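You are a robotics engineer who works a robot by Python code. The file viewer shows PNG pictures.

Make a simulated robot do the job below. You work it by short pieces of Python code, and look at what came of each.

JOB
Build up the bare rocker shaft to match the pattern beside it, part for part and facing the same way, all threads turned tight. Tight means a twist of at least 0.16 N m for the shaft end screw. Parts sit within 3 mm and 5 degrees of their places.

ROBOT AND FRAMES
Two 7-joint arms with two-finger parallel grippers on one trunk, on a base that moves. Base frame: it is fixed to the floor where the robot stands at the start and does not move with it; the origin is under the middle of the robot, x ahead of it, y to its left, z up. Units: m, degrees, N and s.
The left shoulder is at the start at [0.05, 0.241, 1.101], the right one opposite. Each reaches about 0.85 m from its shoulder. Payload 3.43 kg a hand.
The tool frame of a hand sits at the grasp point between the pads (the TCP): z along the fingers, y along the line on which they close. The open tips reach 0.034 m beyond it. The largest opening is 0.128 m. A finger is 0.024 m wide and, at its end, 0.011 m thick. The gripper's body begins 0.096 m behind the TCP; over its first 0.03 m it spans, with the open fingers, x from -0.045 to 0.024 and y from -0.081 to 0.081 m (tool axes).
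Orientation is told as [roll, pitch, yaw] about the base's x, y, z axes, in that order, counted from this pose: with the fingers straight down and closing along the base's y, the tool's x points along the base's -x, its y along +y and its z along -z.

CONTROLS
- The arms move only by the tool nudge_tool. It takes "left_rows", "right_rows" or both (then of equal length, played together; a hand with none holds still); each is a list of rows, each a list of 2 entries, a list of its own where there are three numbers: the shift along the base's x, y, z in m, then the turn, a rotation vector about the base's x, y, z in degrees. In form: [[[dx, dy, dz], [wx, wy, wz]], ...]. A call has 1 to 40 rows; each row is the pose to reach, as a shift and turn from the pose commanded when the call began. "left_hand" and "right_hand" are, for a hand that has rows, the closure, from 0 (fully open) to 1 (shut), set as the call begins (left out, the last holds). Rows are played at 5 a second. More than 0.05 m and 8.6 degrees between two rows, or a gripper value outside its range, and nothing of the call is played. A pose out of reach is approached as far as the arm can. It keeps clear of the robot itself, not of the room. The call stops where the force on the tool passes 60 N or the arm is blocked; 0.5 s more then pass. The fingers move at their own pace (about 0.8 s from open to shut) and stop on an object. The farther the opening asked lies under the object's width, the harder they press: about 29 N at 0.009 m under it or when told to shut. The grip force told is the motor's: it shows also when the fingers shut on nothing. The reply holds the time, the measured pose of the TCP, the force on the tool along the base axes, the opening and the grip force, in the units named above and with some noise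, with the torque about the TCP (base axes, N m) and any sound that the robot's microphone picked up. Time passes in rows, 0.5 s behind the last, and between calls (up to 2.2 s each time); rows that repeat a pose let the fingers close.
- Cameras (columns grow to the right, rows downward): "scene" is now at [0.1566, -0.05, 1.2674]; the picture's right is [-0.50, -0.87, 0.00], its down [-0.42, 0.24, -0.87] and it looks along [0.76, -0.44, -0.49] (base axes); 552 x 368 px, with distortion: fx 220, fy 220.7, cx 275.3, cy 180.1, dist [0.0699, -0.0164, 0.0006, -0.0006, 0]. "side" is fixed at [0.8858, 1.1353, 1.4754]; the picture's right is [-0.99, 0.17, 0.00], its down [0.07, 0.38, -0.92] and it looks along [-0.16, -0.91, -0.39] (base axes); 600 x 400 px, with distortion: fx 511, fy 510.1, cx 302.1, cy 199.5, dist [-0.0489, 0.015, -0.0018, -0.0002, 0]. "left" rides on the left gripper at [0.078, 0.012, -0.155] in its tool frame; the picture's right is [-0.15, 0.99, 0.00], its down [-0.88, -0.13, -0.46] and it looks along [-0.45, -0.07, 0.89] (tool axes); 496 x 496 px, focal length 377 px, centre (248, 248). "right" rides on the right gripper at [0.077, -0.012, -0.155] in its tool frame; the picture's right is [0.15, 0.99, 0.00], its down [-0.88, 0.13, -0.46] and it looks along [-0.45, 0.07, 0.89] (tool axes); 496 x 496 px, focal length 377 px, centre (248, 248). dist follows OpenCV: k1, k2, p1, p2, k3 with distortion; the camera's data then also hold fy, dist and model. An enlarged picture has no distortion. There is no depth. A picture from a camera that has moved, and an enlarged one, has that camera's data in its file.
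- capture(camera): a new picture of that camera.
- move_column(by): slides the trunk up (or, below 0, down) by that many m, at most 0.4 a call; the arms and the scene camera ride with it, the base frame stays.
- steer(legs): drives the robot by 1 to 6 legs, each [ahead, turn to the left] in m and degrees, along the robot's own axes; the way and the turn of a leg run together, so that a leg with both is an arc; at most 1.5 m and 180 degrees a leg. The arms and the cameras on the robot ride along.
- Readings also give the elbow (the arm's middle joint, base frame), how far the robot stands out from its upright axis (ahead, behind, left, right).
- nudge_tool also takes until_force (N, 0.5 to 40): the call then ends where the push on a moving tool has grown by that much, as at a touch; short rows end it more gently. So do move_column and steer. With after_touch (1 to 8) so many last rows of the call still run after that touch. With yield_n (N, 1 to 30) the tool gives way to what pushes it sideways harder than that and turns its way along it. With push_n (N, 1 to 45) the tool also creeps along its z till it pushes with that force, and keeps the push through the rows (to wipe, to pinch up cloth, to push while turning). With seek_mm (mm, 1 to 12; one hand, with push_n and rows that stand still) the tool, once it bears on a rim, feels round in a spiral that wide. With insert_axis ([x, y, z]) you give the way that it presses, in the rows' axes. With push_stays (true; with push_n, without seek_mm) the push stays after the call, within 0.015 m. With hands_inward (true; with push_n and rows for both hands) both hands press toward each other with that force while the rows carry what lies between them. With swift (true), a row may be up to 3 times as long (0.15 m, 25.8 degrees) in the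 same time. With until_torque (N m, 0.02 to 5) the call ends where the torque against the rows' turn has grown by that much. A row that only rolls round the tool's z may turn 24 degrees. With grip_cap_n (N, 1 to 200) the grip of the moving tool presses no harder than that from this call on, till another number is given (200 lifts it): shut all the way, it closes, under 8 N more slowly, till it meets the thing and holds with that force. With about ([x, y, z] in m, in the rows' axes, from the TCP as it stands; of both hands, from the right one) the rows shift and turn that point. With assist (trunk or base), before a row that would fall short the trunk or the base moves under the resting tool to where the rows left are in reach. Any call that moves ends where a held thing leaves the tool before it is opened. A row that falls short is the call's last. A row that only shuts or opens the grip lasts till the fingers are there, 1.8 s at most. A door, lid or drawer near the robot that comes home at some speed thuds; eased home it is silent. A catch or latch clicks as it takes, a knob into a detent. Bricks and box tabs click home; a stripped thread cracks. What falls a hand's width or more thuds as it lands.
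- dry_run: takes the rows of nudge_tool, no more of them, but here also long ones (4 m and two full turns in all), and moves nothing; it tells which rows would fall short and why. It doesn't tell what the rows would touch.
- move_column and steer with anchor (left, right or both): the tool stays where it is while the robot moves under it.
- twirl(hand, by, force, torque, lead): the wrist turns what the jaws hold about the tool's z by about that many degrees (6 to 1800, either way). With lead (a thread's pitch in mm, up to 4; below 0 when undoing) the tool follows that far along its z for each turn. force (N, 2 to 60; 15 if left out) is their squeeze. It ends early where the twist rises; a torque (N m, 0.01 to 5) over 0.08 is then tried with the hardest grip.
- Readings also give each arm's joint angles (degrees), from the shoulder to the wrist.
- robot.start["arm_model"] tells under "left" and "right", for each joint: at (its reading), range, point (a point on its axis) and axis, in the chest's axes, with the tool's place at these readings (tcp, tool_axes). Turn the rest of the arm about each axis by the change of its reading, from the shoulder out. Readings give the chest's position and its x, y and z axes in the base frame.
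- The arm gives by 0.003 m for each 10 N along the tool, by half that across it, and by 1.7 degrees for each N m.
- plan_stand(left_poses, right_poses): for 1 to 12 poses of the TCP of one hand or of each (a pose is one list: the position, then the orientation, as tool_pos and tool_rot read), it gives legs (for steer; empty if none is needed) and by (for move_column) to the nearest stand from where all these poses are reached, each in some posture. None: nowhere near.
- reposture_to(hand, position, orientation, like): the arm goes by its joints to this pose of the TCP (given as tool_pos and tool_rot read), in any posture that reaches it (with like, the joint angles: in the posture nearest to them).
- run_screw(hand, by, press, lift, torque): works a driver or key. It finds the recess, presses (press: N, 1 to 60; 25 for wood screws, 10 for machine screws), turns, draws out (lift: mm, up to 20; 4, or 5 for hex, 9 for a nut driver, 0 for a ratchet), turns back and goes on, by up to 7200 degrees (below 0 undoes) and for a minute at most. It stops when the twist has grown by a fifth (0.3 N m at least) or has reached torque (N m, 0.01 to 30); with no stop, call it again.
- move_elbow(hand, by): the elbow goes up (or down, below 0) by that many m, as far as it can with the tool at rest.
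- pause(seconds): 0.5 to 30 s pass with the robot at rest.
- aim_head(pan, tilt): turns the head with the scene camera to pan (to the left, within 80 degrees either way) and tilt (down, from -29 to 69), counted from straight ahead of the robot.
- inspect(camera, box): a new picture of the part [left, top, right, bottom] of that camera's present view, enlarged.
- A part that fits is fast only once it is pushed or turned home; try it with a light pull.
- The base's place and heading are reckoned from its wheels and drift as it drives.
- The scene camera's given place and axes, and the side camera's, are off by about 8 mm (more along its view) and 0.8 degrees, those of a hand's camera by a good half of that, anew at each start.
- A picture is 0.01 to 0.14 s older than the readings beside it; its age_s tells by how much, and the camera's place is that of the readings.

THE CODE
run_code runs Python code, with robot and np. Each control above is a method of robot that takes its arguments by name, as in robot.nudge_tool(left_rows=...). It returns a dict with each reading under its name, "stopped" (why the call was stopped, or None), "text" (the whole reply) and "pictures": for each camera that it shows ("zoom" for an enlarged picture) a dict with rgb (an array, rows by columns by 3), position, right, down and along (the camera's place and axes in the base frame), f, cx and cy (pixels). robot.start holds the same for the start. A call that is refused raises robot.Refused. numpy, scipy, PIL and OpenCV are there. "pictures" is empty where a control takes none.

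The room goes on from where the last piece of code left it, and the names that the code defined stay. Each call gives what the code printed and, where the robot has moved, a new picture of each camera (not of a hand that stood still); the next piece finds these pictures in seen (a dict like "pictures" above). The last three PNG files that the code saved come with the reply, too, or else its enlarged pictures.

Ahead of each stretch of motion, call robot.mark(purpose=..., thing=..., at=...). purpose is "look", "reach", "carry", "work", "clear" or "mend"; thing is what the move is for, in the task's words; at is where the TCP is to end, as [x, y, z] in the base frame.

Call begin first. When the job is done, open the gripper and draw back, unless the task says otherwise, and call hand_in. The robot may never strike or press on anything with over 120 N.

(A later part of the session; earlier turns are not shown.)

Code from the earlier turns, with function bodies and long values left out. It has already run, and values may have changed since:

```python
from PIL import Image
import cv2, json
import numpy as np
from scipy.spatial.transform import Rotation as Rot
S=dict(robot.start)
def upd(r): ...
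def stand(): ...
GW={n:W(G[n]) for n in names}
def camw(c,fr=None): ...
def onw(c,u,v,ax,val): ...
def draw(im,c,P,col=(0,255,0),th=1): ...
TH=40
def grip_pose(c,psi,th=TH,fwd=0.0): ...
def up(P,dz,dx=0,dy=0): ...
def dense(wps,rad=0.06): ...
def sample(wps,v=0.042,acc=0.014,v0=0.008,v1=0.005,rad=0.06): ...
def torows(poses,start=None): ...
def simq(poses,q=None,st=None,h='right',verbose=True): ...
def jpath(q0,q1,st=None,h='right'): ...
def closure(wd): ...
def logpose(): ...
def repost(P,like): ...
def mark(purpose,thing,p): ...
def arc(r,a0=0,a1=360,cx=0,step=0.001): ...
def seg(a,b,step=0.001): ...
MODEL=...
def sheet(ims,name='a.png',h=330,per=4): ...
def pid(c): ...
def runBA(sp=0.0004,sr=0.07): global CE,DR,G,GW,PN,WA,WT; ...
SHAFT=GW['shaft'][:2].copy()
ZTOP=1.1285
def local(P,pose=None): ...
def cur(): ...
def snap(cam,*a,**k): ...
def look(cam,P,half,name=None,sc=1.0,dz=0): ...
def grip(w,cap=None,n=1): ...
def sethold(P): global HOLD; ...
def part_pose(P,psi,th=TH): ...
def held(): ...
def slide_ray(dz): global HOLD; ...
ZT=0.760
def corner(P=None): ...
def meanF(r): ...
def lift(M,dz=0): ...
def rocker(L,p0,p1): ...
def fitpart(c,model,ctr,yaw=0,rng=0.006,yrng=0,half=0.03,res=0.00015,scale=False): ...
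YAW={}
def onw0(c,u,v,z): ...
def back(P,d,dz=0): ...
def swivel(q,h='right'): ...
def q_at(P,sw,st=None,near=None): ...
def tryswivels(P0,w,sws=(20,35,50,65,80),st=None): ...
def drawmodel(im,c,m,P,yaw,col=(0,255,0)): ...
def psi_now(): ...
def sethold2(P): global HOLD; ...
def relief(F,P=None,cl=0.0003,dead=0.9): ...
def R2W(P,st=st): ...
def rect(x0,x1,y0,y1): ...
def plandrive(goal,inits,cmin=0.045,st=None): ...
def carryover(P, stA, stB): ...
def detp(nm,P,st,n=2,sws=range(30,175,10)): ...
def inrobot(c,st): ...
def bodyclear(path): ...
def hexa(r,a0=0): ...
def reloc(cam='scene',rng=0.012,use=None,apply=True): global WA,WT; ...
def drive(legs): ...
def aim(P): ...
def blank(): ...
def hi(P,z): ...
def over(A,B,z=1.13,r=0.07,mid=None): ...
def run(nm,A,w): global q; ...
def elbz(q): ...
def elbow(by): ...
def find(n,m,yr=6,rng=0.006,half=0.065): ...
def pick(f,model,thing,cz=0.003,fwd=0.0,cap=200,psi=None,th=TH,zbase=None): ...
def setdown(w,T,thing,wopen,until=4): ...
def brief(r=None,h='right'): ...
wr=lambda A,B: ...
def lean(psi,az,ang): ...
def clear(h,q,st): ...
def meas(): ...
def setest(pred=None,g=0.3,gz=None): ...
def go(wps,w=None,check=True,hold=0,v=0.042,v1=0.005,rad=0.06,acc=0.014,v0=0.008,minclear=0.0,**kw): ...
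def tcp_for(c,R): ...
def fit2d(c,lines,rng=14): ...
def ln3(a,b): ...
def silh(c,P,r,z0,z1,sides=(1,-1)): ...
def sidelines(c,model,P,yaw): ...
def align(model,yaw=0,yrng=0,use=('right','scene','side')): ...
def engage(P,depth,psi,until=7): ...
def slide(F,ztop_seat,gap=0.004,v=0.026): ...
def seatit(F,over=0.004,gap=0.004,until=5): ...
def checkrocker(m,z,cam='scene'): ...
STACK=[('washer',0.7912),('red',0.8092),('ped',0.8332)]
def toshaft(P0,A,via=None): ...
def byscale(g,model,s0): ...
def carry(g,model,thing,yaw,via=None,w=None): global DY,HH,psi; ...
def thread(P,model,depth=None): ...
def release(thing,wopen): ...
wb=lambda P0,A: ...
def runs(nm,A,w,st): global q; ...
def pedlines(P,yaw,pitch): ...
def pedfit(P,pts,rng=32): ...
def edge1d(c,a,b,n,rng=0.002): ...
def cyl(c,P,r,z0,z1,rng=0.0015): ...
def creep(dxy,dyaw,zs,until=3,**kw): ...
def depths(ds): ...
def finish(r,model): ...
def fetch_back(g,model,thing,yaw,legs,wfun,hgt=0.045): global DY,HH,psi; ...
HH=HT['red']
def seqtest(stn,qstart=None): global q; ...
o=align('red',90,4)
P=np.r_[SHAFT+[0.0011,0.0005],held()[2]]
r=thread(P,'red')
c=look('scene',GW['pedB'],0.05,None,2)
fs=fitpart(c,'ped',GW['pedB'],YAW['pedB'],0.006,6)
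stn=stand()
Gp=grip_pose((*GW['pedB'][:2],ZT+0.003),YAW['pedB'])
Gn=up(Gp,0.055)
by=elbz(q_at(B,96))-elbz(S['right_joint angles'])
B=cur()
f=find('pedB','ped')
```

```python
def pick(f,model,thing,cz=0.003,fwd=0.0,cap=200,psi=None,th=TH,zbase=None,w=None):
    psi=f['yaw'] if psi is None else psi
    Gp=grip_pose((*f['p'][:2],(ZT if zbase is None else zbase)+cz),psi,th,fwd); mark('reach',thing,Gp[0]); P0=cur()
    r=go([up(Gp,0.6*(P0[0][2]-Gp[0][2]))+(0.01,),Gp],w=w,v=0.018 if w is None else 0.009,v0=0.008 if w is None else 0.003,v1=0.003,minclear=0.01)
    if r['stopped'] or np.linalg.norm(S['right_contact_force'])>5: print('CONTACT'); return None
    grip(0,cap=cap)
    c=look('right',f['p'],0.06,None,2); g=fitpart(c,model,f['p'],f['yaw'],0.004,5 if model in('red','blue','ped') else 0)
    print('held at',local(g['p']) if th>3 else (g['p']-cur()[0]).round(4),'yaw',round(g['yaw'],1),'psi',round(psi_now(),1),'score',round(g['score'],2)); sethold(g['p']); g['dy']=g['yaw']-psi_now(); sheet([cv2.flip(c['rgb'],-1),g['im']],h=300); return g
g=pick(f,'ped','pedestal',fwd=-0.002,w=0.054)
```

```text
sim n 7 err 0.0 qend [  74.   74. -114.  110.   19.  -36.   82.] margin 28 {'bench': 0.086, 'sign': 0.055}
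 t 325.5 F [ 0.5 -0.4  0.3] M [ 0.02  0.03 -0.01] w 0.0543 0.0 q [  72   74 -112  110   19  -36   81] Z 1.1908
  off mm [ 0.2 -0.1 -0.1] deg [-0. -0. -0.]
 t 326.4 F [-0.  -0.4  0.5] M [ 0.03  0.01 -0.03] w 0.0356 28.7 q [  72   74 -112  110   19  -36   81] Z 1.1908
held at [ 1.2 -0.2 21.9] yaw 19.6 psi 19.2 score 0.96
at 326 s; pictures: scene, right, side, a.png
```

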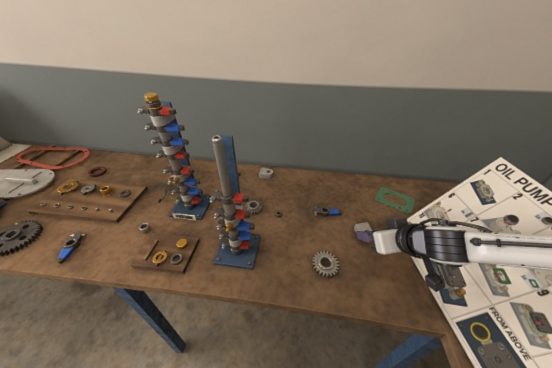

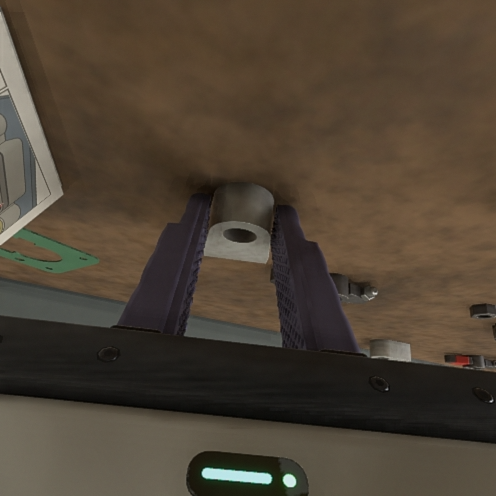

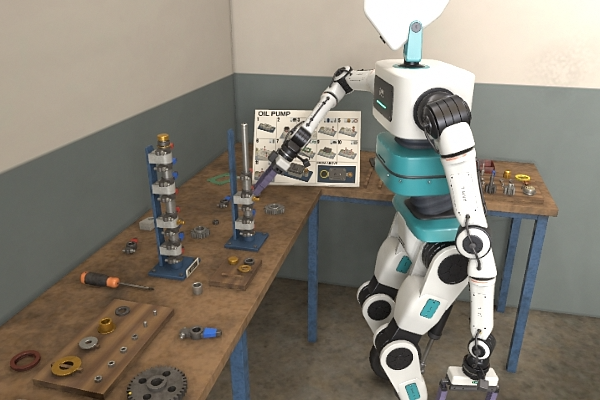

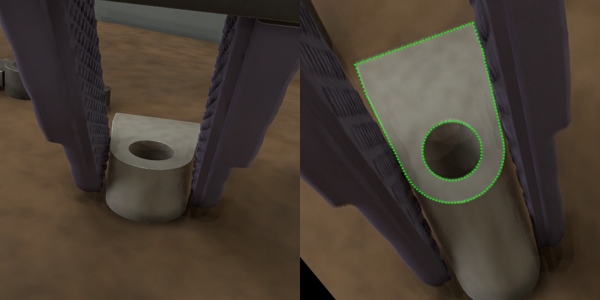

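```python
carry(g,'ped','pedestal',0,w=lambda P0,A:[up(P0,0.17)+(0.08,),up(A,0.035,0.0,-0.07)+(0.05,),up(A,0.012,-0.002)+(0.012,),up(A,-0.006,-0.002)])
o=align('ped',0,4); a1=np.array(Image.open('a.png'))
pt,Ps_=pedfit(held(),[-4,-2,0,2,4]); print(pt,Ps_,held())
Image.fromarray(a1).save('b.png')
```

```text
sim n 19 err 0.0 qend [ 116.    3.  -89.   86.   76. -102.   99.] margin 9 {'sign': 0.062, 'self': 0.043}
 t 330.7 F [-0.8  0.1 -0.3] M [-0.01  0.02  0.  ] w 0.0356 28.7 q [119   3 -93  87  80 -99 100] Z 1.1908
  off mm [-0.1 -1.2  0.5] deg [ 0.1 -0.  -0. ]
  right part d [ 0.2 -0.3] shaft d [-4.8  5. ] yaw 0.0 sc 0.92 0.62
  scene part d [-0.3 -2.1] shaft d [-4.  -0.8] yaw 0.3 sc 0.59 0.69
 side px [-6.9  1.9] sc 0.93 0.6
 tri - model mm [ 2.1 -0.7 -0.9] res [0.0004, 0.0005, 0.0002] part-shaft [-0.  -1.9]
[(-4, np.float64(0.76)), (-2, np.float64(0.86)), (0, np.float64(0.91)), (2, np.float64(0.76)), (4, np.float64(0.67))] [-7.8  3.5]
0 [0.8541 0.0788 1.1621] [0.8522 0.0788 1.163 ]
at 331 s; pictures: scene, right, side, a.png, b.png
```

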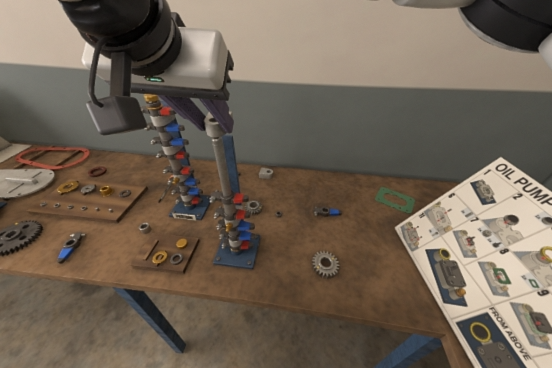

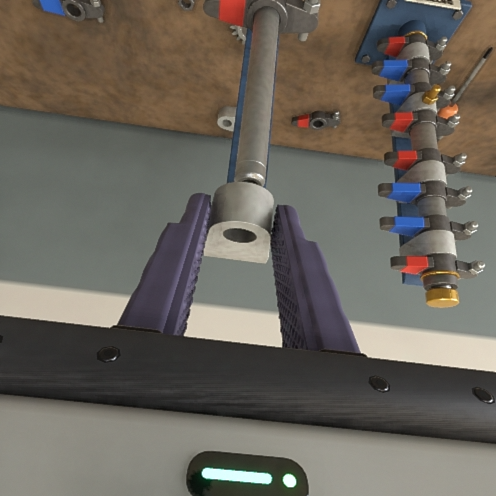

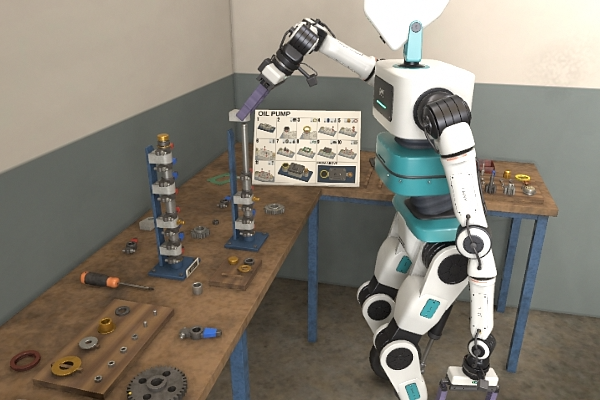

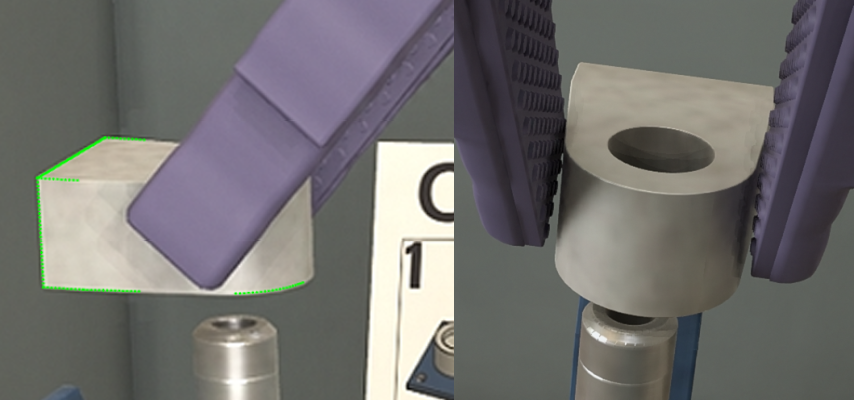

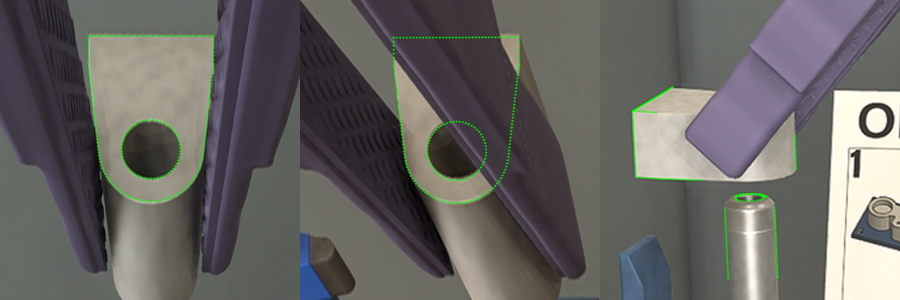

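```python
Ps=np.r_[SHAFT,ZTOP]; Pp=o['P']
for k in range(2):
  for cam in('right','scene'):
    c=look(cam,Ps+[0,0,0.005],0.035,None,2)
    print(cam,'shaft',cyl(c,Ps,0.009,ZTOP-0.028,ZTOP-0.012,0.002))
    if cam=='right':
        fw=fitpart(c,'ped',Pp,0,0.002,3); print('  part',((fw['p']-Ps)*1000).round(2),fw['yaw'],fw['score'])
c=look('side',Ps+[0,0,0.01],0.03,None,2)
v=(Ps-camw(c)['position'])[:2]; v/=np.linalg.norm(v); n=np.array([-v[1],v[0],0]); print(n)
for s in(1,-1): print('shaft edge',s,edge1d(c,Ps+[0,0,-0.028]+s*0.009*n,Ps+[0,0,-0.012]+s*0.009*n,n,0.0015))
print('model ped',MODEL['ped'][:,0].min(),MODEL['ped'][:,0].max(),MODEL['ped'][:,1].max())
Rr=-MODEL['ped'][:,0].min()
print('ped round edge',edge1d(c,Pp+[0,0,-0.021]-Rr*n,Pp+[0,0,-0.011]-Rr*n,n,0.0015))
fc=np.array([MODEL['ped'][:,0].max(),MODEL['ped'][:,1].max(),0])
print('ped foot edge',edge1d(c,Pp+[0,0,-0.021]+fc,Pp+[0,0,-0.003]+fc,n,0.0015))
print(((Pp-Ps)*1000).round(2))
```

```text
right shaft (np.float64(0.72), np.float64(18.05), array([-0.04,  1.  ]))
  part [-0.47 -1.34 33.57] 0.12247451103451149 0.6937906347793441
scene shaft (np.float64(-0.3), np.float64(18.1), array([-0.41,  0.91]))
right shaft (np.float64(0.7), np.float64(18.0), array([-0.04,  1.  ]))
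  part [-0.47 -1.34 33.57] 0.12227295123882129 0.6936572085206731
scene shaft (np.float64(-0.33), np.float64(18.15), array([-0.41,  0.91]))
[0.937  0.3494 0.    ]
shaft edge 1 (np.float64(-0.0012000000000000005), np.float64(0.9671614992436076))
shaft edge -1 (np.float64(0.00024999999999999697), np.float64(4.809198885905288))
model ped -0.01639221076735745 0.0358 0.0197
ped round edge (np.float64(-0.00010000000000000243), np.float64(8.1969295987638))
ped foot edge (np.float64(0.0005499999999999962), np.float64(14.528024524797443))
[-0.02 -1.88 33.57]
at 331 s; pictures: 993_zoom.png, 995_zoom.png, 997_zoom.png
```

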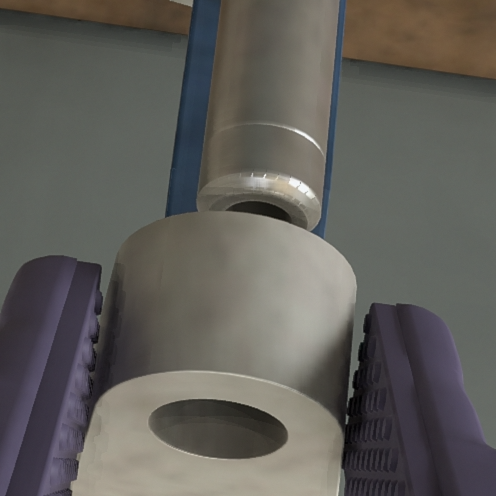

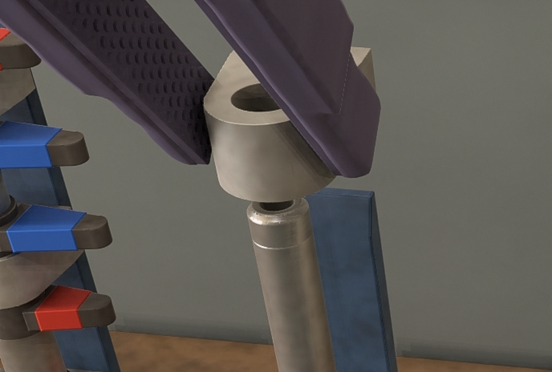

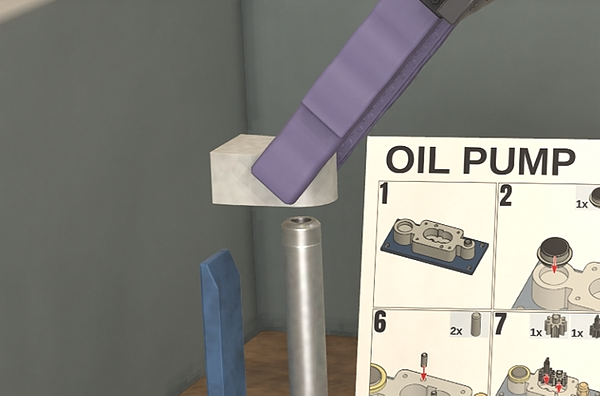

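```python
sethold2(np.r_[SHAFT+[0.0,-0.0020],Pp[2]])
r=creep(np.array([-0.0002,0.0020]),0,depths([-7,-4,-1.5,.5,1.5,2.2,2.9,3.6,4.4,5.4,7,9,11,12.5,14,16,19,23]),until=3)
if not r['stopped']:
    r=creep(np.zeros(2),0,depths([26,30,34,38]),until=5)
    r=finish(r,'ped') if not r['stopped'] else None
print(STACK[-1])
pt,_=pedfit(held(),[-6,-3,0,3,6])
```

```text
stopped: stopped in row 8 (right hand): the force on the tool changed by as much as was asked; the commanded pose now l []
 t 332.7 F [ 0.7 -2.6 -2.2] M [-0.12  0.03 -0.04] w 0.0356 29.2 q [118   2 -93  87  79 -99 101] Z 1.1908
  meanF [ 0.7 -2.6 -2.2] part [0.8539 0.0802 1.1501] depth 2.4
('red', 0.9872)
[(-6, np.float64(0.67)), (-3, np.float64(0.75)), (0, np.float64(0.93)), (3, np.float64(0.76)), (6, np.float64(0.64))] [-2.4  5.9]
at 333 s; pictures: scene, right, side, a.png
```

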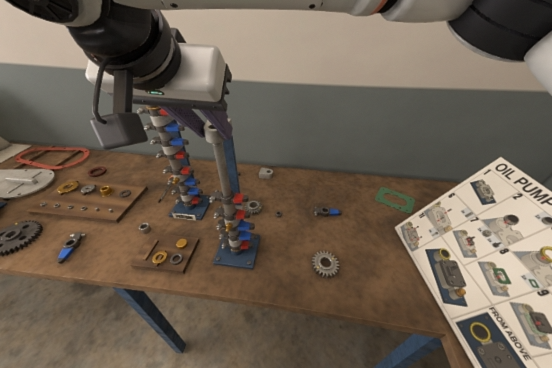

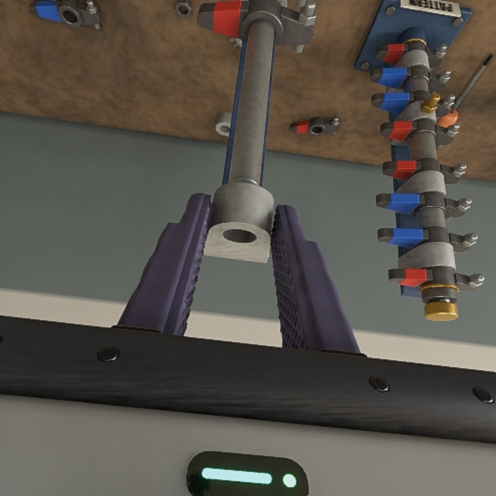

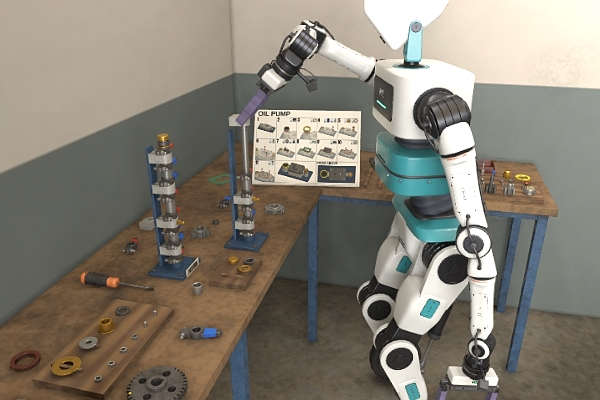

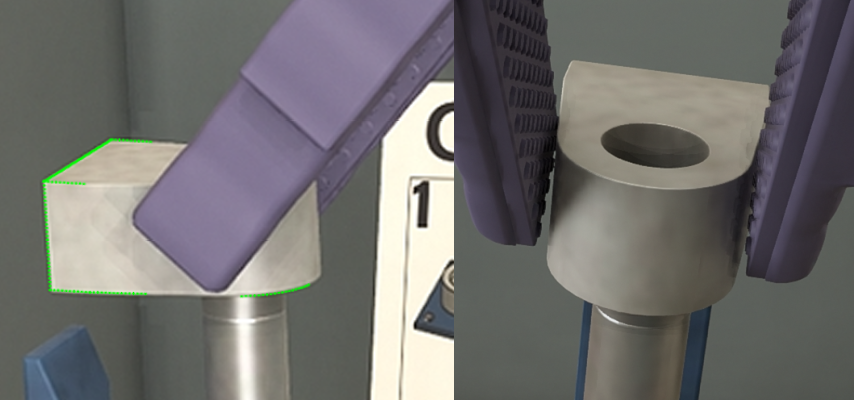

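```python
r=creep(np.array([0.0,-0.0005]),0,depths([2.6,3.2,3.9,4.6,5.5,7,9,11,12.5,14,16,19,23]),until=3.5)
if not r['stopped']:
    r=creep(relief(meanF(r))[:2]*0.6,0,depths([26,30,34,38]),until=5)
    r=finish(r,'ped') if not r['stopped'] else None
print(STACK[-1])
pt,_=pedfit(held(),[-6,-3,0,3,6])
```

```text
stopped: stopped in row 9 (right hand): the force on the tool changed by as much as was asked; the commanded pose now l []
 t 334.9 F [-0.4 -2.8 -2.1] M [-0.08  0.04 -0.05] w 0.0356 29.3 q [118   2 -94  87  78 -98 102] Z 1.1908
  meanF [-0.4 -2.8 -2.1] part [0.8541 0.08   1.1441] depth 8.4
('red', 0.9872)
[(-6, np.float64(0.64)), (-3, np.float64(0.74)), (0, np.float64(0.91)), (3, np.float64(0.79)), (6, np.float64(0.66))] [-3.7  5.3]
at 335 s; pictures: scene, right, side, a.png
```

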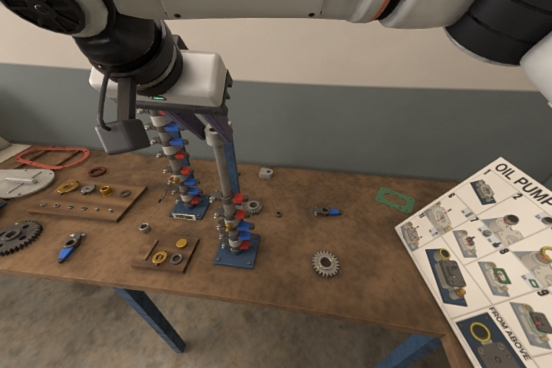

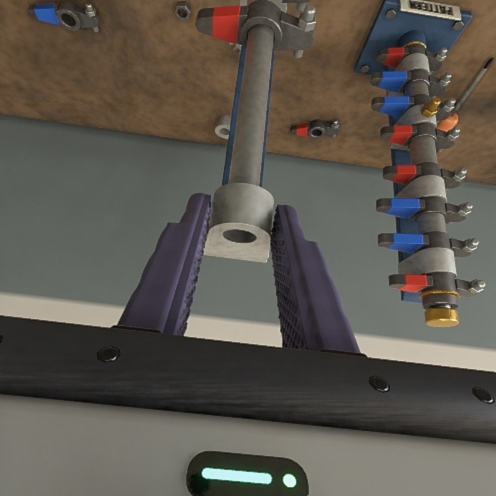

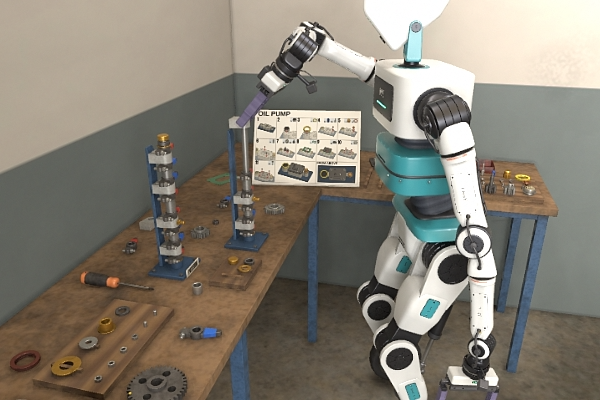

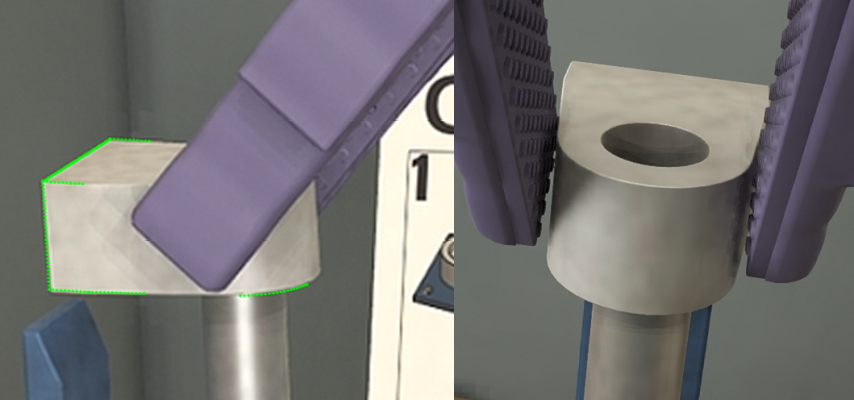

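```python
r=creep(np.array([0.0,-0.0007]),0,depths([9,10.5,12.5,14,16,18,20,22,24,27,31,35,38]),until=5)
r=finish(r,'ped') if not r['stopped'] else None
print(STACK[-1])
pt,_=pedfit(held(),[-6,-3,0,3,6])
```

```text
stopped: stopped in row 6 (right hand): the force on the tool changed by as much as was asked; the commanded pose now l []
 t 336.5 F [-0.3 -0.  -0.5] M [-0.01 -0.03  0.  ] w 0.0356 28.8 q [117   3 -94  88  78 -98 102] Z 1.1907
  meanF [-0.3 -0.  -0.5] part [0.8541 0.0795 1.1431] depth 9.4
('red', 0.9872)
[(-6, np.float64(0.59)), (-3, np.float64(0.67)), (0, np.float64(0.8)), (3, np.float64(0.94)), (6, np.float64(0.73))] [-6.2  3.1]
at 337 s; pictures: scene, side, a.png
```

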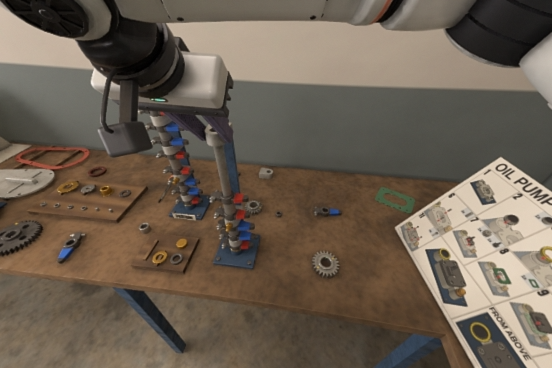

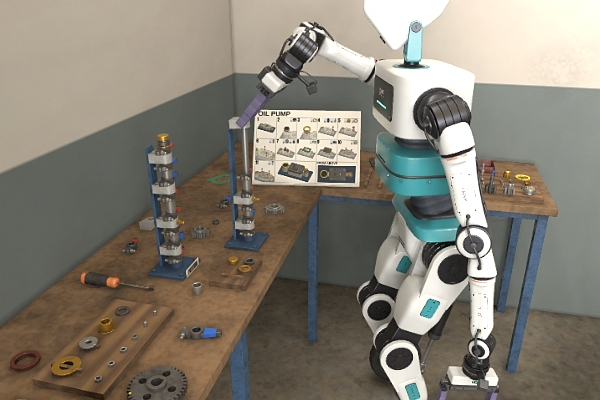

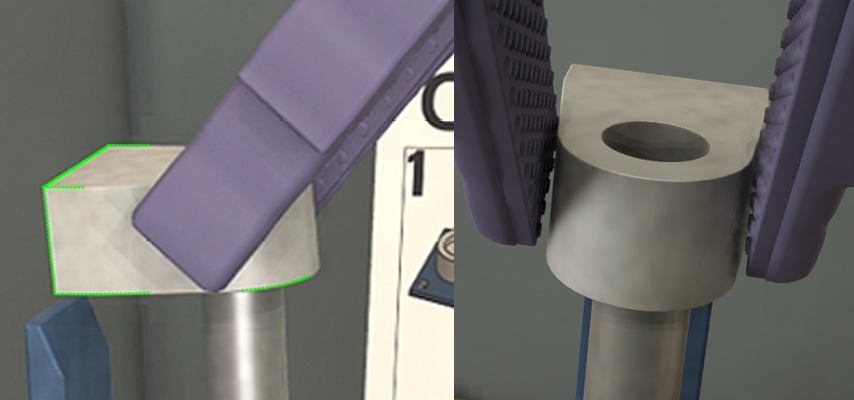

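```python
Ps=np.r_[SHAFT,ZTOP]
for k in range(2):
    pt,Pt=pedfit(held(),[1,1.5,2,2.5,3,3.5,4]); print(pt,((Pt-Ps)*1000).round(2))
    c=look('side',Ps+[0,0,-0.01],0.03,None,2)
    for s in(1,-1): print('shaft edge',s,edge1d(c,Ps+[0,0,-0.04]+s*0.009*n,Ps+[0,0,-0.018]+s*0.009*n,n,0.0012))
    c=look('right',Ps,0.035,None,2); print('right shaft',cyl(c,Ps,0.009,ZTOP-0.04,ZTOP-0.022,0.002))
    print('right ped',cyl(c,Ps,0.0164,ZTOP-0.006,ZTOP+0.004,0.002))
    fw=fitpart(c,'ped',Pt,0,0.003,3); print('  part',((fw['p']-Ps)*1000).round(2),fw['yaw'],fw['score'])
print(np.hypot(*MODEL['ped'][:,:2].T).min())
```

```text
[(1, np.float64(0.84)), (1.5, np.float64(0.87)), (2, np.float64(0.93)), (2.5, np.float64(0.94)), (3, np.float64(0.93)), (3.5, np.float64(0.9)), (4, np.float64(0.82))] [-6.   4.2]
2.5 [ 1.39 -0.54 13.53]
shaft edge 1 (np.float64(-0.0008000000000000006), np.float64(0.9268996334135993))
shaft edge -1 (np.float64(0.0002499999999999976), np.float64(4.374717996930991))
right shaft (np.float64(-0.8), np.float64(18.1), array([-0.03,  1.  ]))
right ped (np.float64(-0.35), np.float64(34.9), array([-0.03,  1.  ]))
  part [ 0.66  0.34 13.53] -0.2616666154078316 0.6109528473460772
[(1, np.float64(0.84)), (1.5, np.float64(0.87)), (2, np.float64(0.93)), (2.5, np.float64(0.94)), (3, np.float64(0.93)), (3.5, np.float64(0.9)), (4, np.float64(0.82))] [-6.   4.2]
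2.5 [ 1.39 -0.54 13.53]
shaft edge 1 (np.float64(-0.0008000000000000006), np.float64(0.9540455042375778))
shaft edge -1 (np.float64(0.0002499999999999976), np.float64(4.365418669986809))
right shaft (np.float64(-0.8), np.float64(18.1), array([-0.03,  1.  ]))
right ped (np.float64(-0.15), np.float64(34.5), array([-0.03,  1.  ]))
  part [ 0.66  0.34 13.53] -0.2639918686076781 0.6109249768733586
0.009299999999999998
at 337 s; pictures: a.png
```

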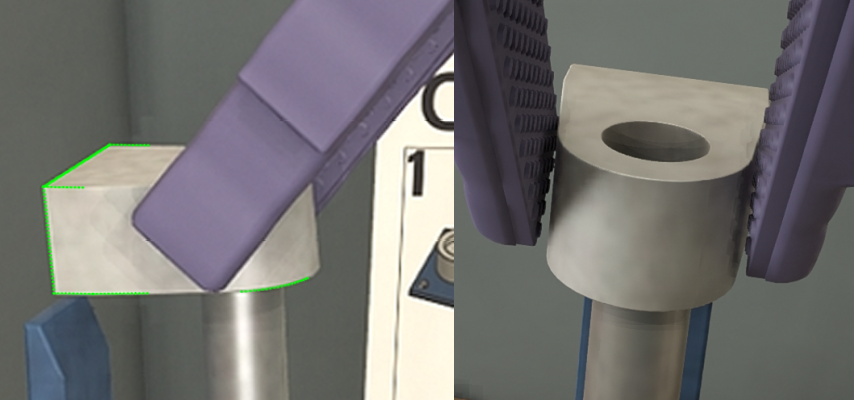

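```python
sethold2(np.r_[SHAFT+[0.0008,0.0003],ZTOP+0.0135])
P0=cur(); Ph=held(); piv=Ph+Rot.from_euler('y',2.5,degrees=True).apply([0,0,-0.0215])
ps=[]
for a in(1.25,2.5,2.5):
    Rr=Rot.from_euler('y',-a,degrees=True).as_matrix(); ps.append((piv+Rr@(P0[0]-piv)+[0,-0.0003*a/2.5,0.0003],Rr@P0[1]))
for d in(0.3,0.9,1.5,2.2,3.0,4.0,5.5,7): ps.append(up(ps[2],-d/1000))
rows=torows(ps); rows+=[rows[-1]]*2
r=upd(robot.nudge_tool(right_rows=rows,until_force=3.5)); brief(r); setest(ps[-1],0.4,1.0 if r['stopped'] else None); print(meanF(r).round(1),held().round(4),(ZTOP+HH-held()[2])*1000)
pt,Pt=pedfit(held(),[-2,-1,0,1,2,3,4]); print(pt,((Pt-Ps)*1000).round(2))
```

```text
stopped: stopped in row 9 (right hand): the force on the tool changed by as much as was asked; the commanded pose now l []
 t 338.8 F [ 0.6 -0.2  0.1] M [ 0.03  0.   -0.02] w 0.0356 28.5 q [118   2 -94  90  76 -99 104] Z 1.1908
[ 0.6 -0.2  0.1] [0.8541 0.0805 1.1412] 11.302209110146011
[(-2, np.float64(0.79)), (-1, np.float64(0.86)), (0, np.float64(0.92)), (1, np.float64(0.89)), (2, np.float64(0.79)), (3, np.float64(0.75)), (4, np.float64(0.7))] [ 1.4 -3.6]
0 [-0.49  0.44 13.56]
at 339 s; pictures: scene, side, a.png
```

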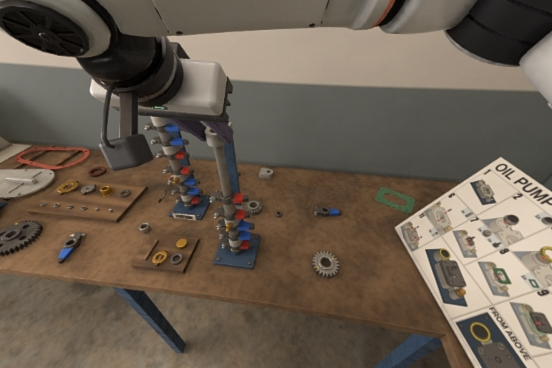

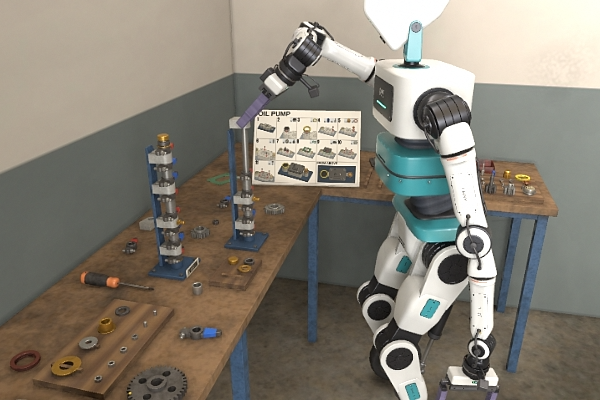

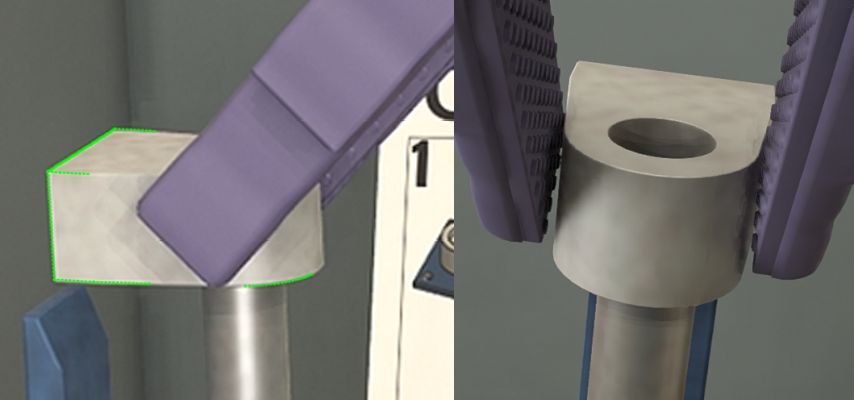

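```python
for k in range(2):
    c=look('right',Ps,0.035,None,2); a=cyl(c,Ps,0.009,ZTOP-0.036,ZTOP-0.022,0.002); b=cyl(c,Ps,0.009,ZTOP-0.055,ZTOP-0.04,0.002); print('right shaft',a,b)
    Pz=np.r_[SHAFT,ZTOP+0.0136]
    fw=fitpart(c,'ped',Pz,0,0.003,3); print('  part',((fw['p']-Ps)*1000).round(2),round(fw['yaw'],2),round(fw['score'],2))
    c2=look('scene',Ps,0.035,None,2); print('scene shaft',cyl(c2,Ps,0.009,ZTOP-0.04,ZTOP-0.024,0.002))
    nn=np.array([-0.41,0.912,0]); 
    print('scene ped left edge',edge1d(c2,Ps+[0,0,-0.008]+0.0165*nn,Ps+[0,0,0.008]+0.0165*nn,nn,0.002))
    c3=look('side',Ps,0.03,None,2)
    print('side round edge',edge1d(c3,Ps+[0,0,-0.008]-0.0165*n,Ps+[0,0,0.002]-0.0165*n,n,0.0015),'shaft',edge1d(c3,Ps+[0,0,-0.04]-0.009*n,Ps+[0,0,-0.018]-0.009*n,n,0.0012))
sheet([fw['im'],c2['rgb'],c3['rgb']],h=380)
```

```text
right shaft (np.float64(-0.33), np.float64(18.05), array([-0.03,  1.  ])) (np.float64(0.8), np.float64(15.8), array([-0.03,  1.  ]))
  part [ 1.81  0.17 13.6 ] 0.14 0.86
scene shaft (np.float64(-0.38), np.float64(18.15), array([-0.41,  0.91]))
scene ped left edge (np.float64(0.0009499999999999951), np.float64(10.826198847083107))
side round edge (np.float64(-0.0008000000000000012), np.float64(8.025858598765685)) shaft (np.float64(9.999999999999788e-05), np.float64(3.704168880141032))
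right shaft (np.float64(-0.33), np.float64(18.05), array([-0.03,  1.  ])) (np.float64(0.8), np.float64(15.8), array([-0.03,  1.  ]))
  part [ 1.81  0.17 13.6 ] 0.13 0.87
scene shaft (np.float64(-0.38), np.float64(18.15), array([-0.41,  0.91]))
scene ped left edge (np.float64(0.0009499999999999951), np.float64(10.82784887691742))
side round edge (np.float64(-0.0008000000000000012), np.float64(7.998921582680252)) shaft (np.float64(9.999999999999788e-05), np.float64(3.6980884991777896))
at 339 s; pictures: a.png
```

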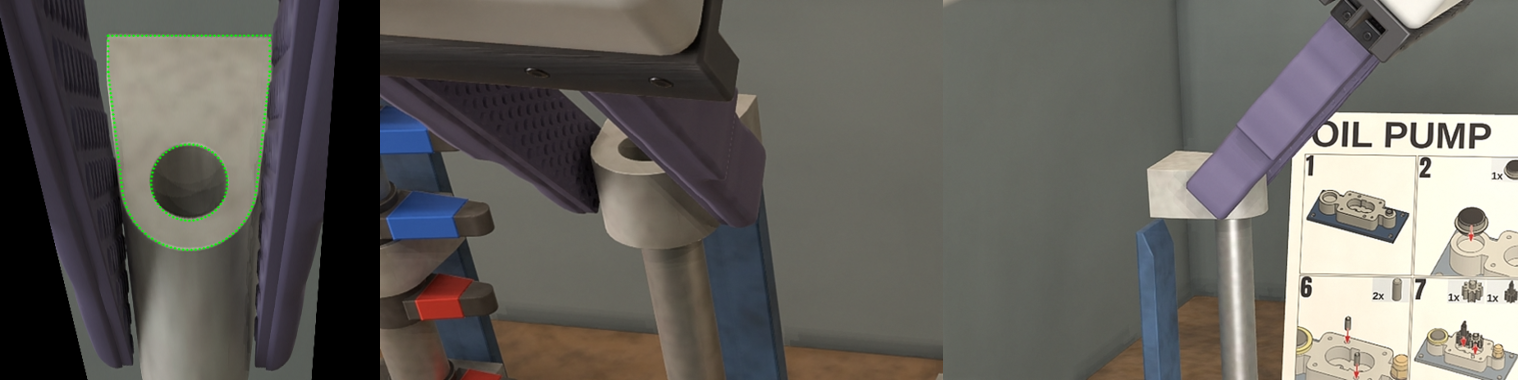

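```python
sethold2(np.r_[SHAFT+[-0.00055,0.0005],ZTOP+0.0136])
r=creep(np.array([0.0005,-0.0005]),0,depths([9.9,9.9,10.5,11.1,11.8,12.6,13.6,15,17,19]),until=3.5)
pt,Pt=pedfit(held(),[-2,-1,0,1,2,3,4]); print(pt,((Pt-Ps)*1000).round(2))
```

```text
stopped: stopped in row 8 (right hand): the force on the tool changed by as much as was asked; the commanded pose now l []
 t 340.9 F [ 2.  -0.9 -0.1] M [0.03 0.01 0.05] w 0.0356 28.8 q [117   3 -94  90  76 -99 104] Z 1.1908
  meanF [ 2.  -0.9 -0.1] part [0.8539 0.08   1.1416] depth 10.9
[(-2, np.float64(0.74)), (-1, np.float64(0.78)), (0, np.float64(0.83)), (1, np.float64(0.92)), (2, np.float64(0.91)), (3, np.float64(0.79)), (4, np.float64(0.76))] [-1.4 -2.9]
1 [-0.01  0.01 13.79]
at 341 s; pictures: scene, side, a.png
```

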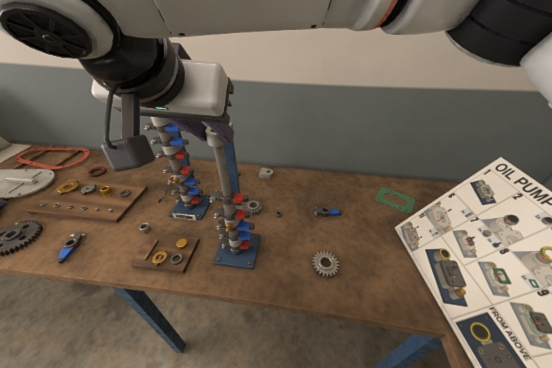

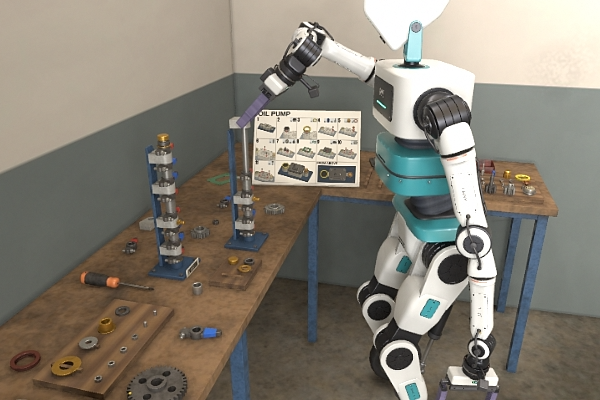

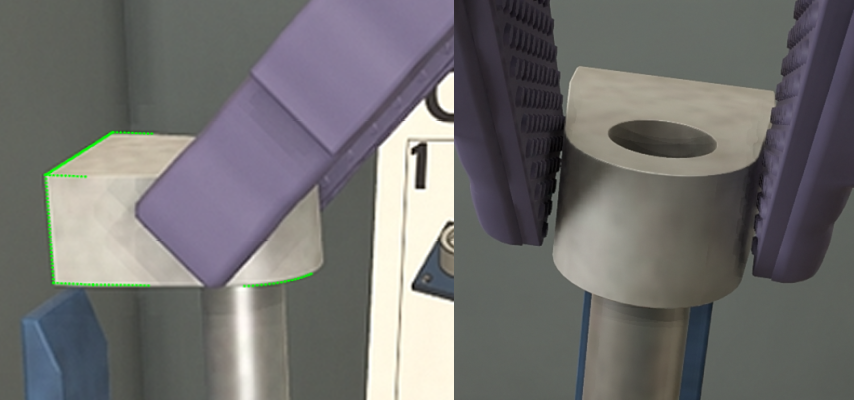

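```python
print(r['stopped'])
sethold2(np.r_[SHAFT+[-0.0003,0.0003],ZTOP+0.0138])
P0=cur(); piv=held(); Rr=Rot.from_euler('y',-1.4,degrees=True).as_matrix()
Pn=(piv+Rr@(P0[0]-piv)+[0.0006,-0.00035,0.001],Rr@P0[1])
rows=torows([Pn]*3); r=upd(robot.nudge_tool(right_rows=rows)); brief(r); setest(Pn,0.3); print(meanF(r).round(1),held().round(4))
def pedcentre(zt):
    c3=look('side',Ps,0.03,None,2)
    pt,Pt=pedfit(np.r_[SHAFT,zt],np.arange(-2,3.1,0.5)); zt=Pt[2]
    zs=min(zt-0.031,ZTOP-0.014)
    e=edge1d(c3,np.r_[SHAFT,zt-0.0215]-0.017*n,np.r_[SHAFT,zt-0.012]-0.017*n,n,0.002)[0]; s_=edge1d(c3,np.r_[SHAFT,zs-0.022]-0.009*n,np.r_[SHAFT,zs]-0.009*n,n,0.0012)[0]
    c2=look('scene',Ps,0.035,None,2); nn=cyl(c2,Ps,0.009,zt-0.054,zt-0.038,0.002); v_=np.r_[nn[2],0]
    e2=edge1d(c2,np.r_[SHAFT,zt-0.0215]+0.017*v_,np.r_[SHAFT,zt-0.008]+0.017*v_,v_,0.002)[0]
    c=look('right',Ps,0.035,None,2); a=cyl(c,Ps,0.009,zt-0.050,zt-0.036,0.002); fw=fitpart(c,'ped',np.r_[SHAFT,zt],0,0.003,3)
    lat=((fw['p']-Ps)[:2]*1000)@a[2]-a[0]
    d=np.linalg.solve(np.array([n[:2],v_[:2]]),[(e-s_)*1000,e2*1000-nn[0]])
    print('pitch',pt,'top z',round(zt,4),'| side top',round(((Pt-Ps)@n-s_)*1000,2),'side low',round((e-s_)*1000,2),'scene low',round(e2*1000-nn[0],2),'-> xy',d.round(2),'| hand lat',round(lat,2),'dia',a[1],'yaw',round(fw['yaw'],1))
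    return pt,zt,d,lat
pc=pedcentre(held()[2])
```

```text
stopped in row 8 (right hand): the force on the tool changed by as much as was asked; the commanded pose now lies on the row's line, as far along as the tool got
 t 341.5 F [-2.5  1.  -1.7] M [ 0.01  0.07 -0.01] w 0.0356 29.0 q [118   2 -95  90  75 -99 104] Z 1.1908
[-1.   0.8 -1.5] [0.8547 0.0799 1.143 ]
[(np.float64(-2.0), np.float64(0.78)), (np.float64(-1.5), np.float64(0.8)), (np.float64(-1.0), np.float64(0.82)), (np.float64(-0.5), np.float64(0.86)), (np.float64(0.0), np.float64(0.91)), (np.float64(0.5), np.float64(0.92)), (np.float64(1.0), np.float64(0.91)), (np.float64(1.5), np.float64(0.88)), (np.float64(2.0), np.float64(0.83)), (np.float64(2.5), np.float64(0.79)), (np.float64(3.0), np.float64(0.77))] [-5.   1.6]
pitch 0.5 top z 1.1426 | side top 1.09 side low 0.95 scene low -0.27 -> xy [0.96 0.14] | hand lat -0.16 dia 18.1 yaw -0.5
at 342 s; pictures: scene, side, a.png
```

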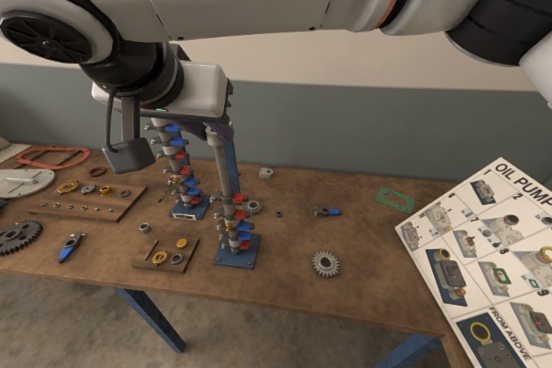

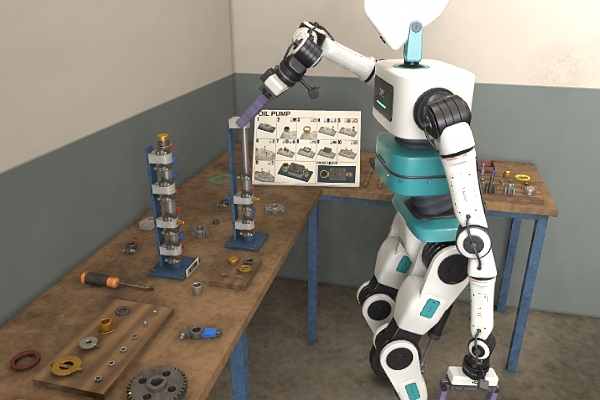

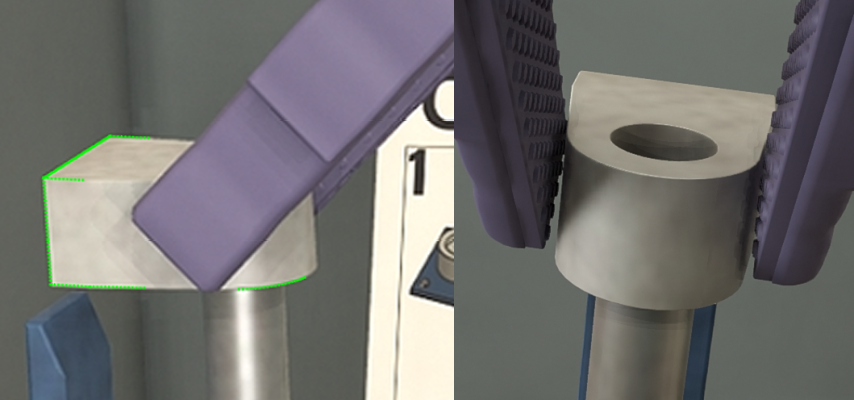

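```python
P0=cur(); Pn=up(P0,0,-0.00105,0.00005)
r=upd(robot.nudge_tool(right_rows=torows([Pn]*3))); brief(r); setest(Pn,0.3); print(meanF(r).round(1),held().round(4))
pc=pedcentre(held()[2])
```

```text
t 342.2 F [-0.7  0.5 -1.3] M [0.01 0.03 0.  ] w 0.0356 28.8 q [118   2 -95  91  75 -99 105] Z 1.1908
[-0.1  1.  -1. ] [0.8539 0.0796 1.1432]
[(np.float64(-2.0), np.float64(0.79)), (np.float64(-1.5), np.float64(0.81)), (np.float64(-1.0), np.float64(0.84)), (np.float64(-0.5), np.float64(0.88)), (np.float64(0.0), np.float64(0.92)), (np.float64(0.5), np.float64(0.92)), (np.float64(1.0), np.float64(0.91)), (np.float64(1.5), np.float64(0.87)), (np.float64(2.0), np.float64(0.81)), (np.float64(2.5), np.float64(0.78)), (np.float64(3.0), np.float64(0.76))] [-1.  -1.8]
pitch 0.5 top z 1.1436 | side top 0.1 side low 0.05 scene low -0.77 -> xy [ 0.32 -0.7 ] | hand lat -0.74 dia 18.15 yaw -0.2
at 342 s; pictures: scene, side, a.png
```

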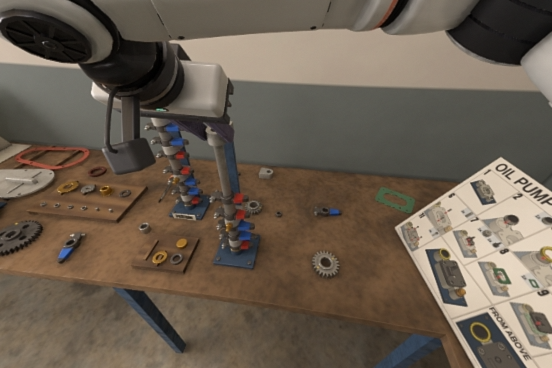

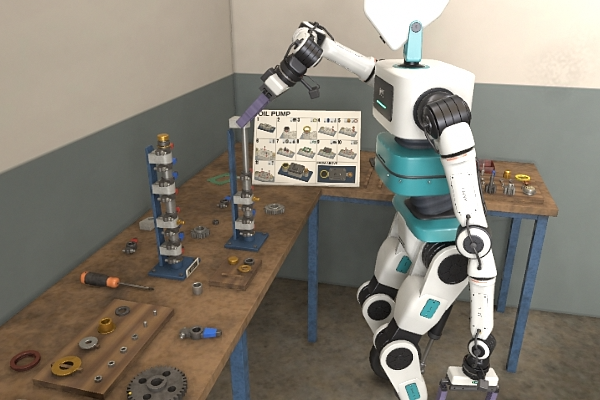

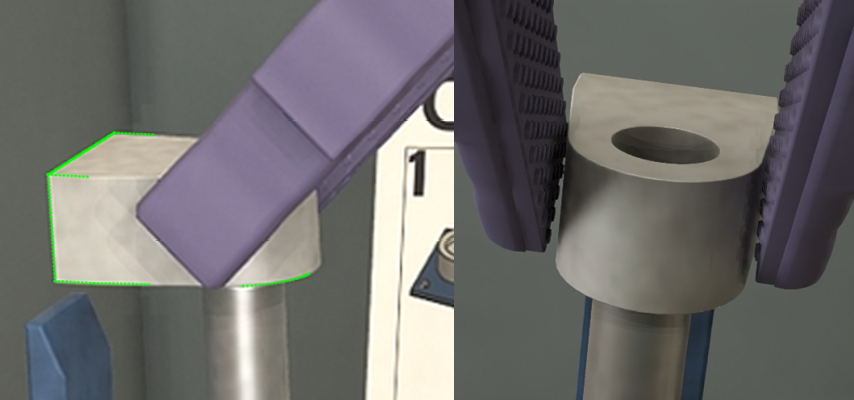

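```python
P0=cur(); Pn=up(P0,-0.0007,-0.0003,0.00055)
r=upd(robot.nudge_tool(right_rows=torows([Pn]*3))); brief(r); setest(Pn,0.3); print(meanF(r).round(1),held().round(4))
pc=pedcentre(held()[2])
d=pc[2]; lat=pc[3]; dd=np.array([d[0],(d[1]+lat)/2])
if np.linalg.norm(dd)<0.45:
    sethold2(np.r_[SHAFT+dd/1000,pc[1]])
    r=creep(-dd/1000*0.8,0,[pc[1]-k/1000 for k in(0.3,0.8,1.4,2.1,3,4,5.5,7.5,9.5)],until=3.5)
    pt,Pt=pedfit(held(),[-2,-1,0,1,2,3,4]); print(pt,((Pt-Ps)*1000).round(2))
```

```text
t 342.9 F [-0.   0.5 -0.6] M [-0.02  0.01 -0.02] w 0.0356 29.1 q [118   2 -95  91  75 -99 105] Z 1.1908
[ 0.4  0.3 -0.6] [0.8539 0.0801 1.1425]
[(np.float64(-2.0), np.float64(0.79)), (np.float64(-1.5), np.float64(0.81)), (np.float64(-1.0), np.float64(0.83)), (np.float64(-0.5), np.float64(0.87)), (np.float64(0.0), np.float64(0.92)), (np.float64(0.5), np.float64(0.93)), (np.float64(1.0), np.float64(0.92)), (np.float64(1.5), np.float64(0.89)), (np.float64(2.0), np.float64(0.82)), (np.float64(2.5), np.float64(0.8)), (np.float64(3.0), np.float64(0.78))] [-1.6  0.7]
pitch 0.5 top z 1.1423 | side top 0.28 side low 0.2 scene low -0.75 -> xy [ 0.45 -0.62] | hand lat -0.9 dia 18.1 yaw -0.0
at 343 s; pictures: scene, side, a.png
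```

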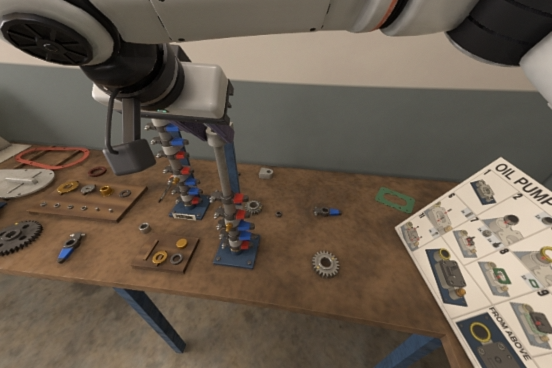

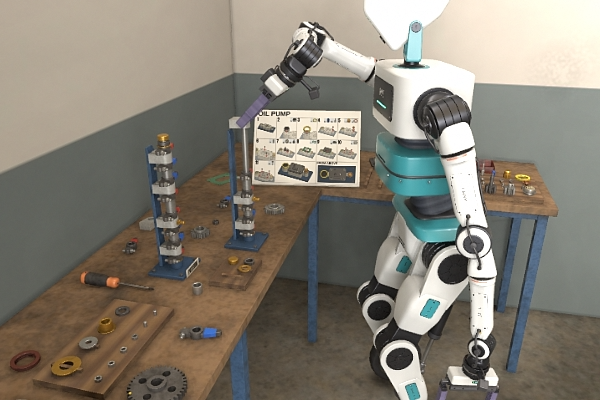

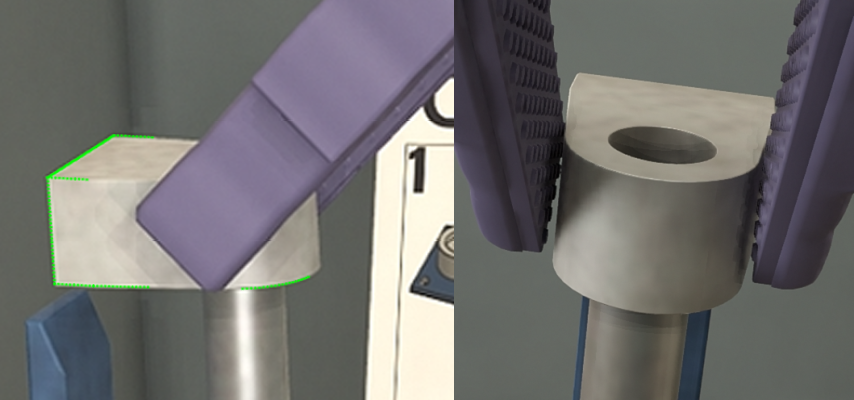

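```python
sethold2(np.r_[SHAFT+dd/1000,pc[1]]); print(dd)
r=creep(np.array([-0.00042,0.00065]),0,[pc[1]-k/1000 for k in(0,0,0.5,1.0,1.6,2.3,3.1,4,5.5,7.5,9.5)],until=3.5)
pc=pedcentre(held()[2]); print((ZTOP+HH-pc[1])*1000)
```

```text
[ 0.4459 -0.7595]
stopped: stopped in row 7 (right hand): the force on the tool changed by as much as was asked; the commanded pose now l []
 t 344.7 F [2.6 0.5 0.4] M [-0.01 -0.1   0.04] w 0.0356 28.9 q [118   2 -95  91  75 -99 105] Z 1.1908
  meanF [2.6 0.5 0.4] part [0.8537 0.08   1.1423] depth 10.2
[(np.float64(-2.0), np.float64(0.83)), (np.float64(-1.5), np.float64(0.91)), (np.float64(-1.0), np.float64(0.93)), (np.float64(-0.5), np.float64(0.93)), (np.float64(0.0), np.float64(0.92)), (np.float64(0.5), np.float64(0.87)), (np.float64(1.0), np.float64(0.8)), (np.float64(1.5), np.float64(0.78)), (np.float64(2.0), np.float64(0.76)), (np.float64(2.5), np.float64(0.74)), (np.float64(3.0), np.float64(0.72))] [3.1 1.6]
pitch -0.5 top z 1.142 | side top -0.8 side low -0.65 scene low 0.88 -> xy [-0.9   0.56] | hand lat 0.36 dia 18.05 yaw 0.5
10.522525936742966
at 345 s; pictures: scene, side, a.png
```

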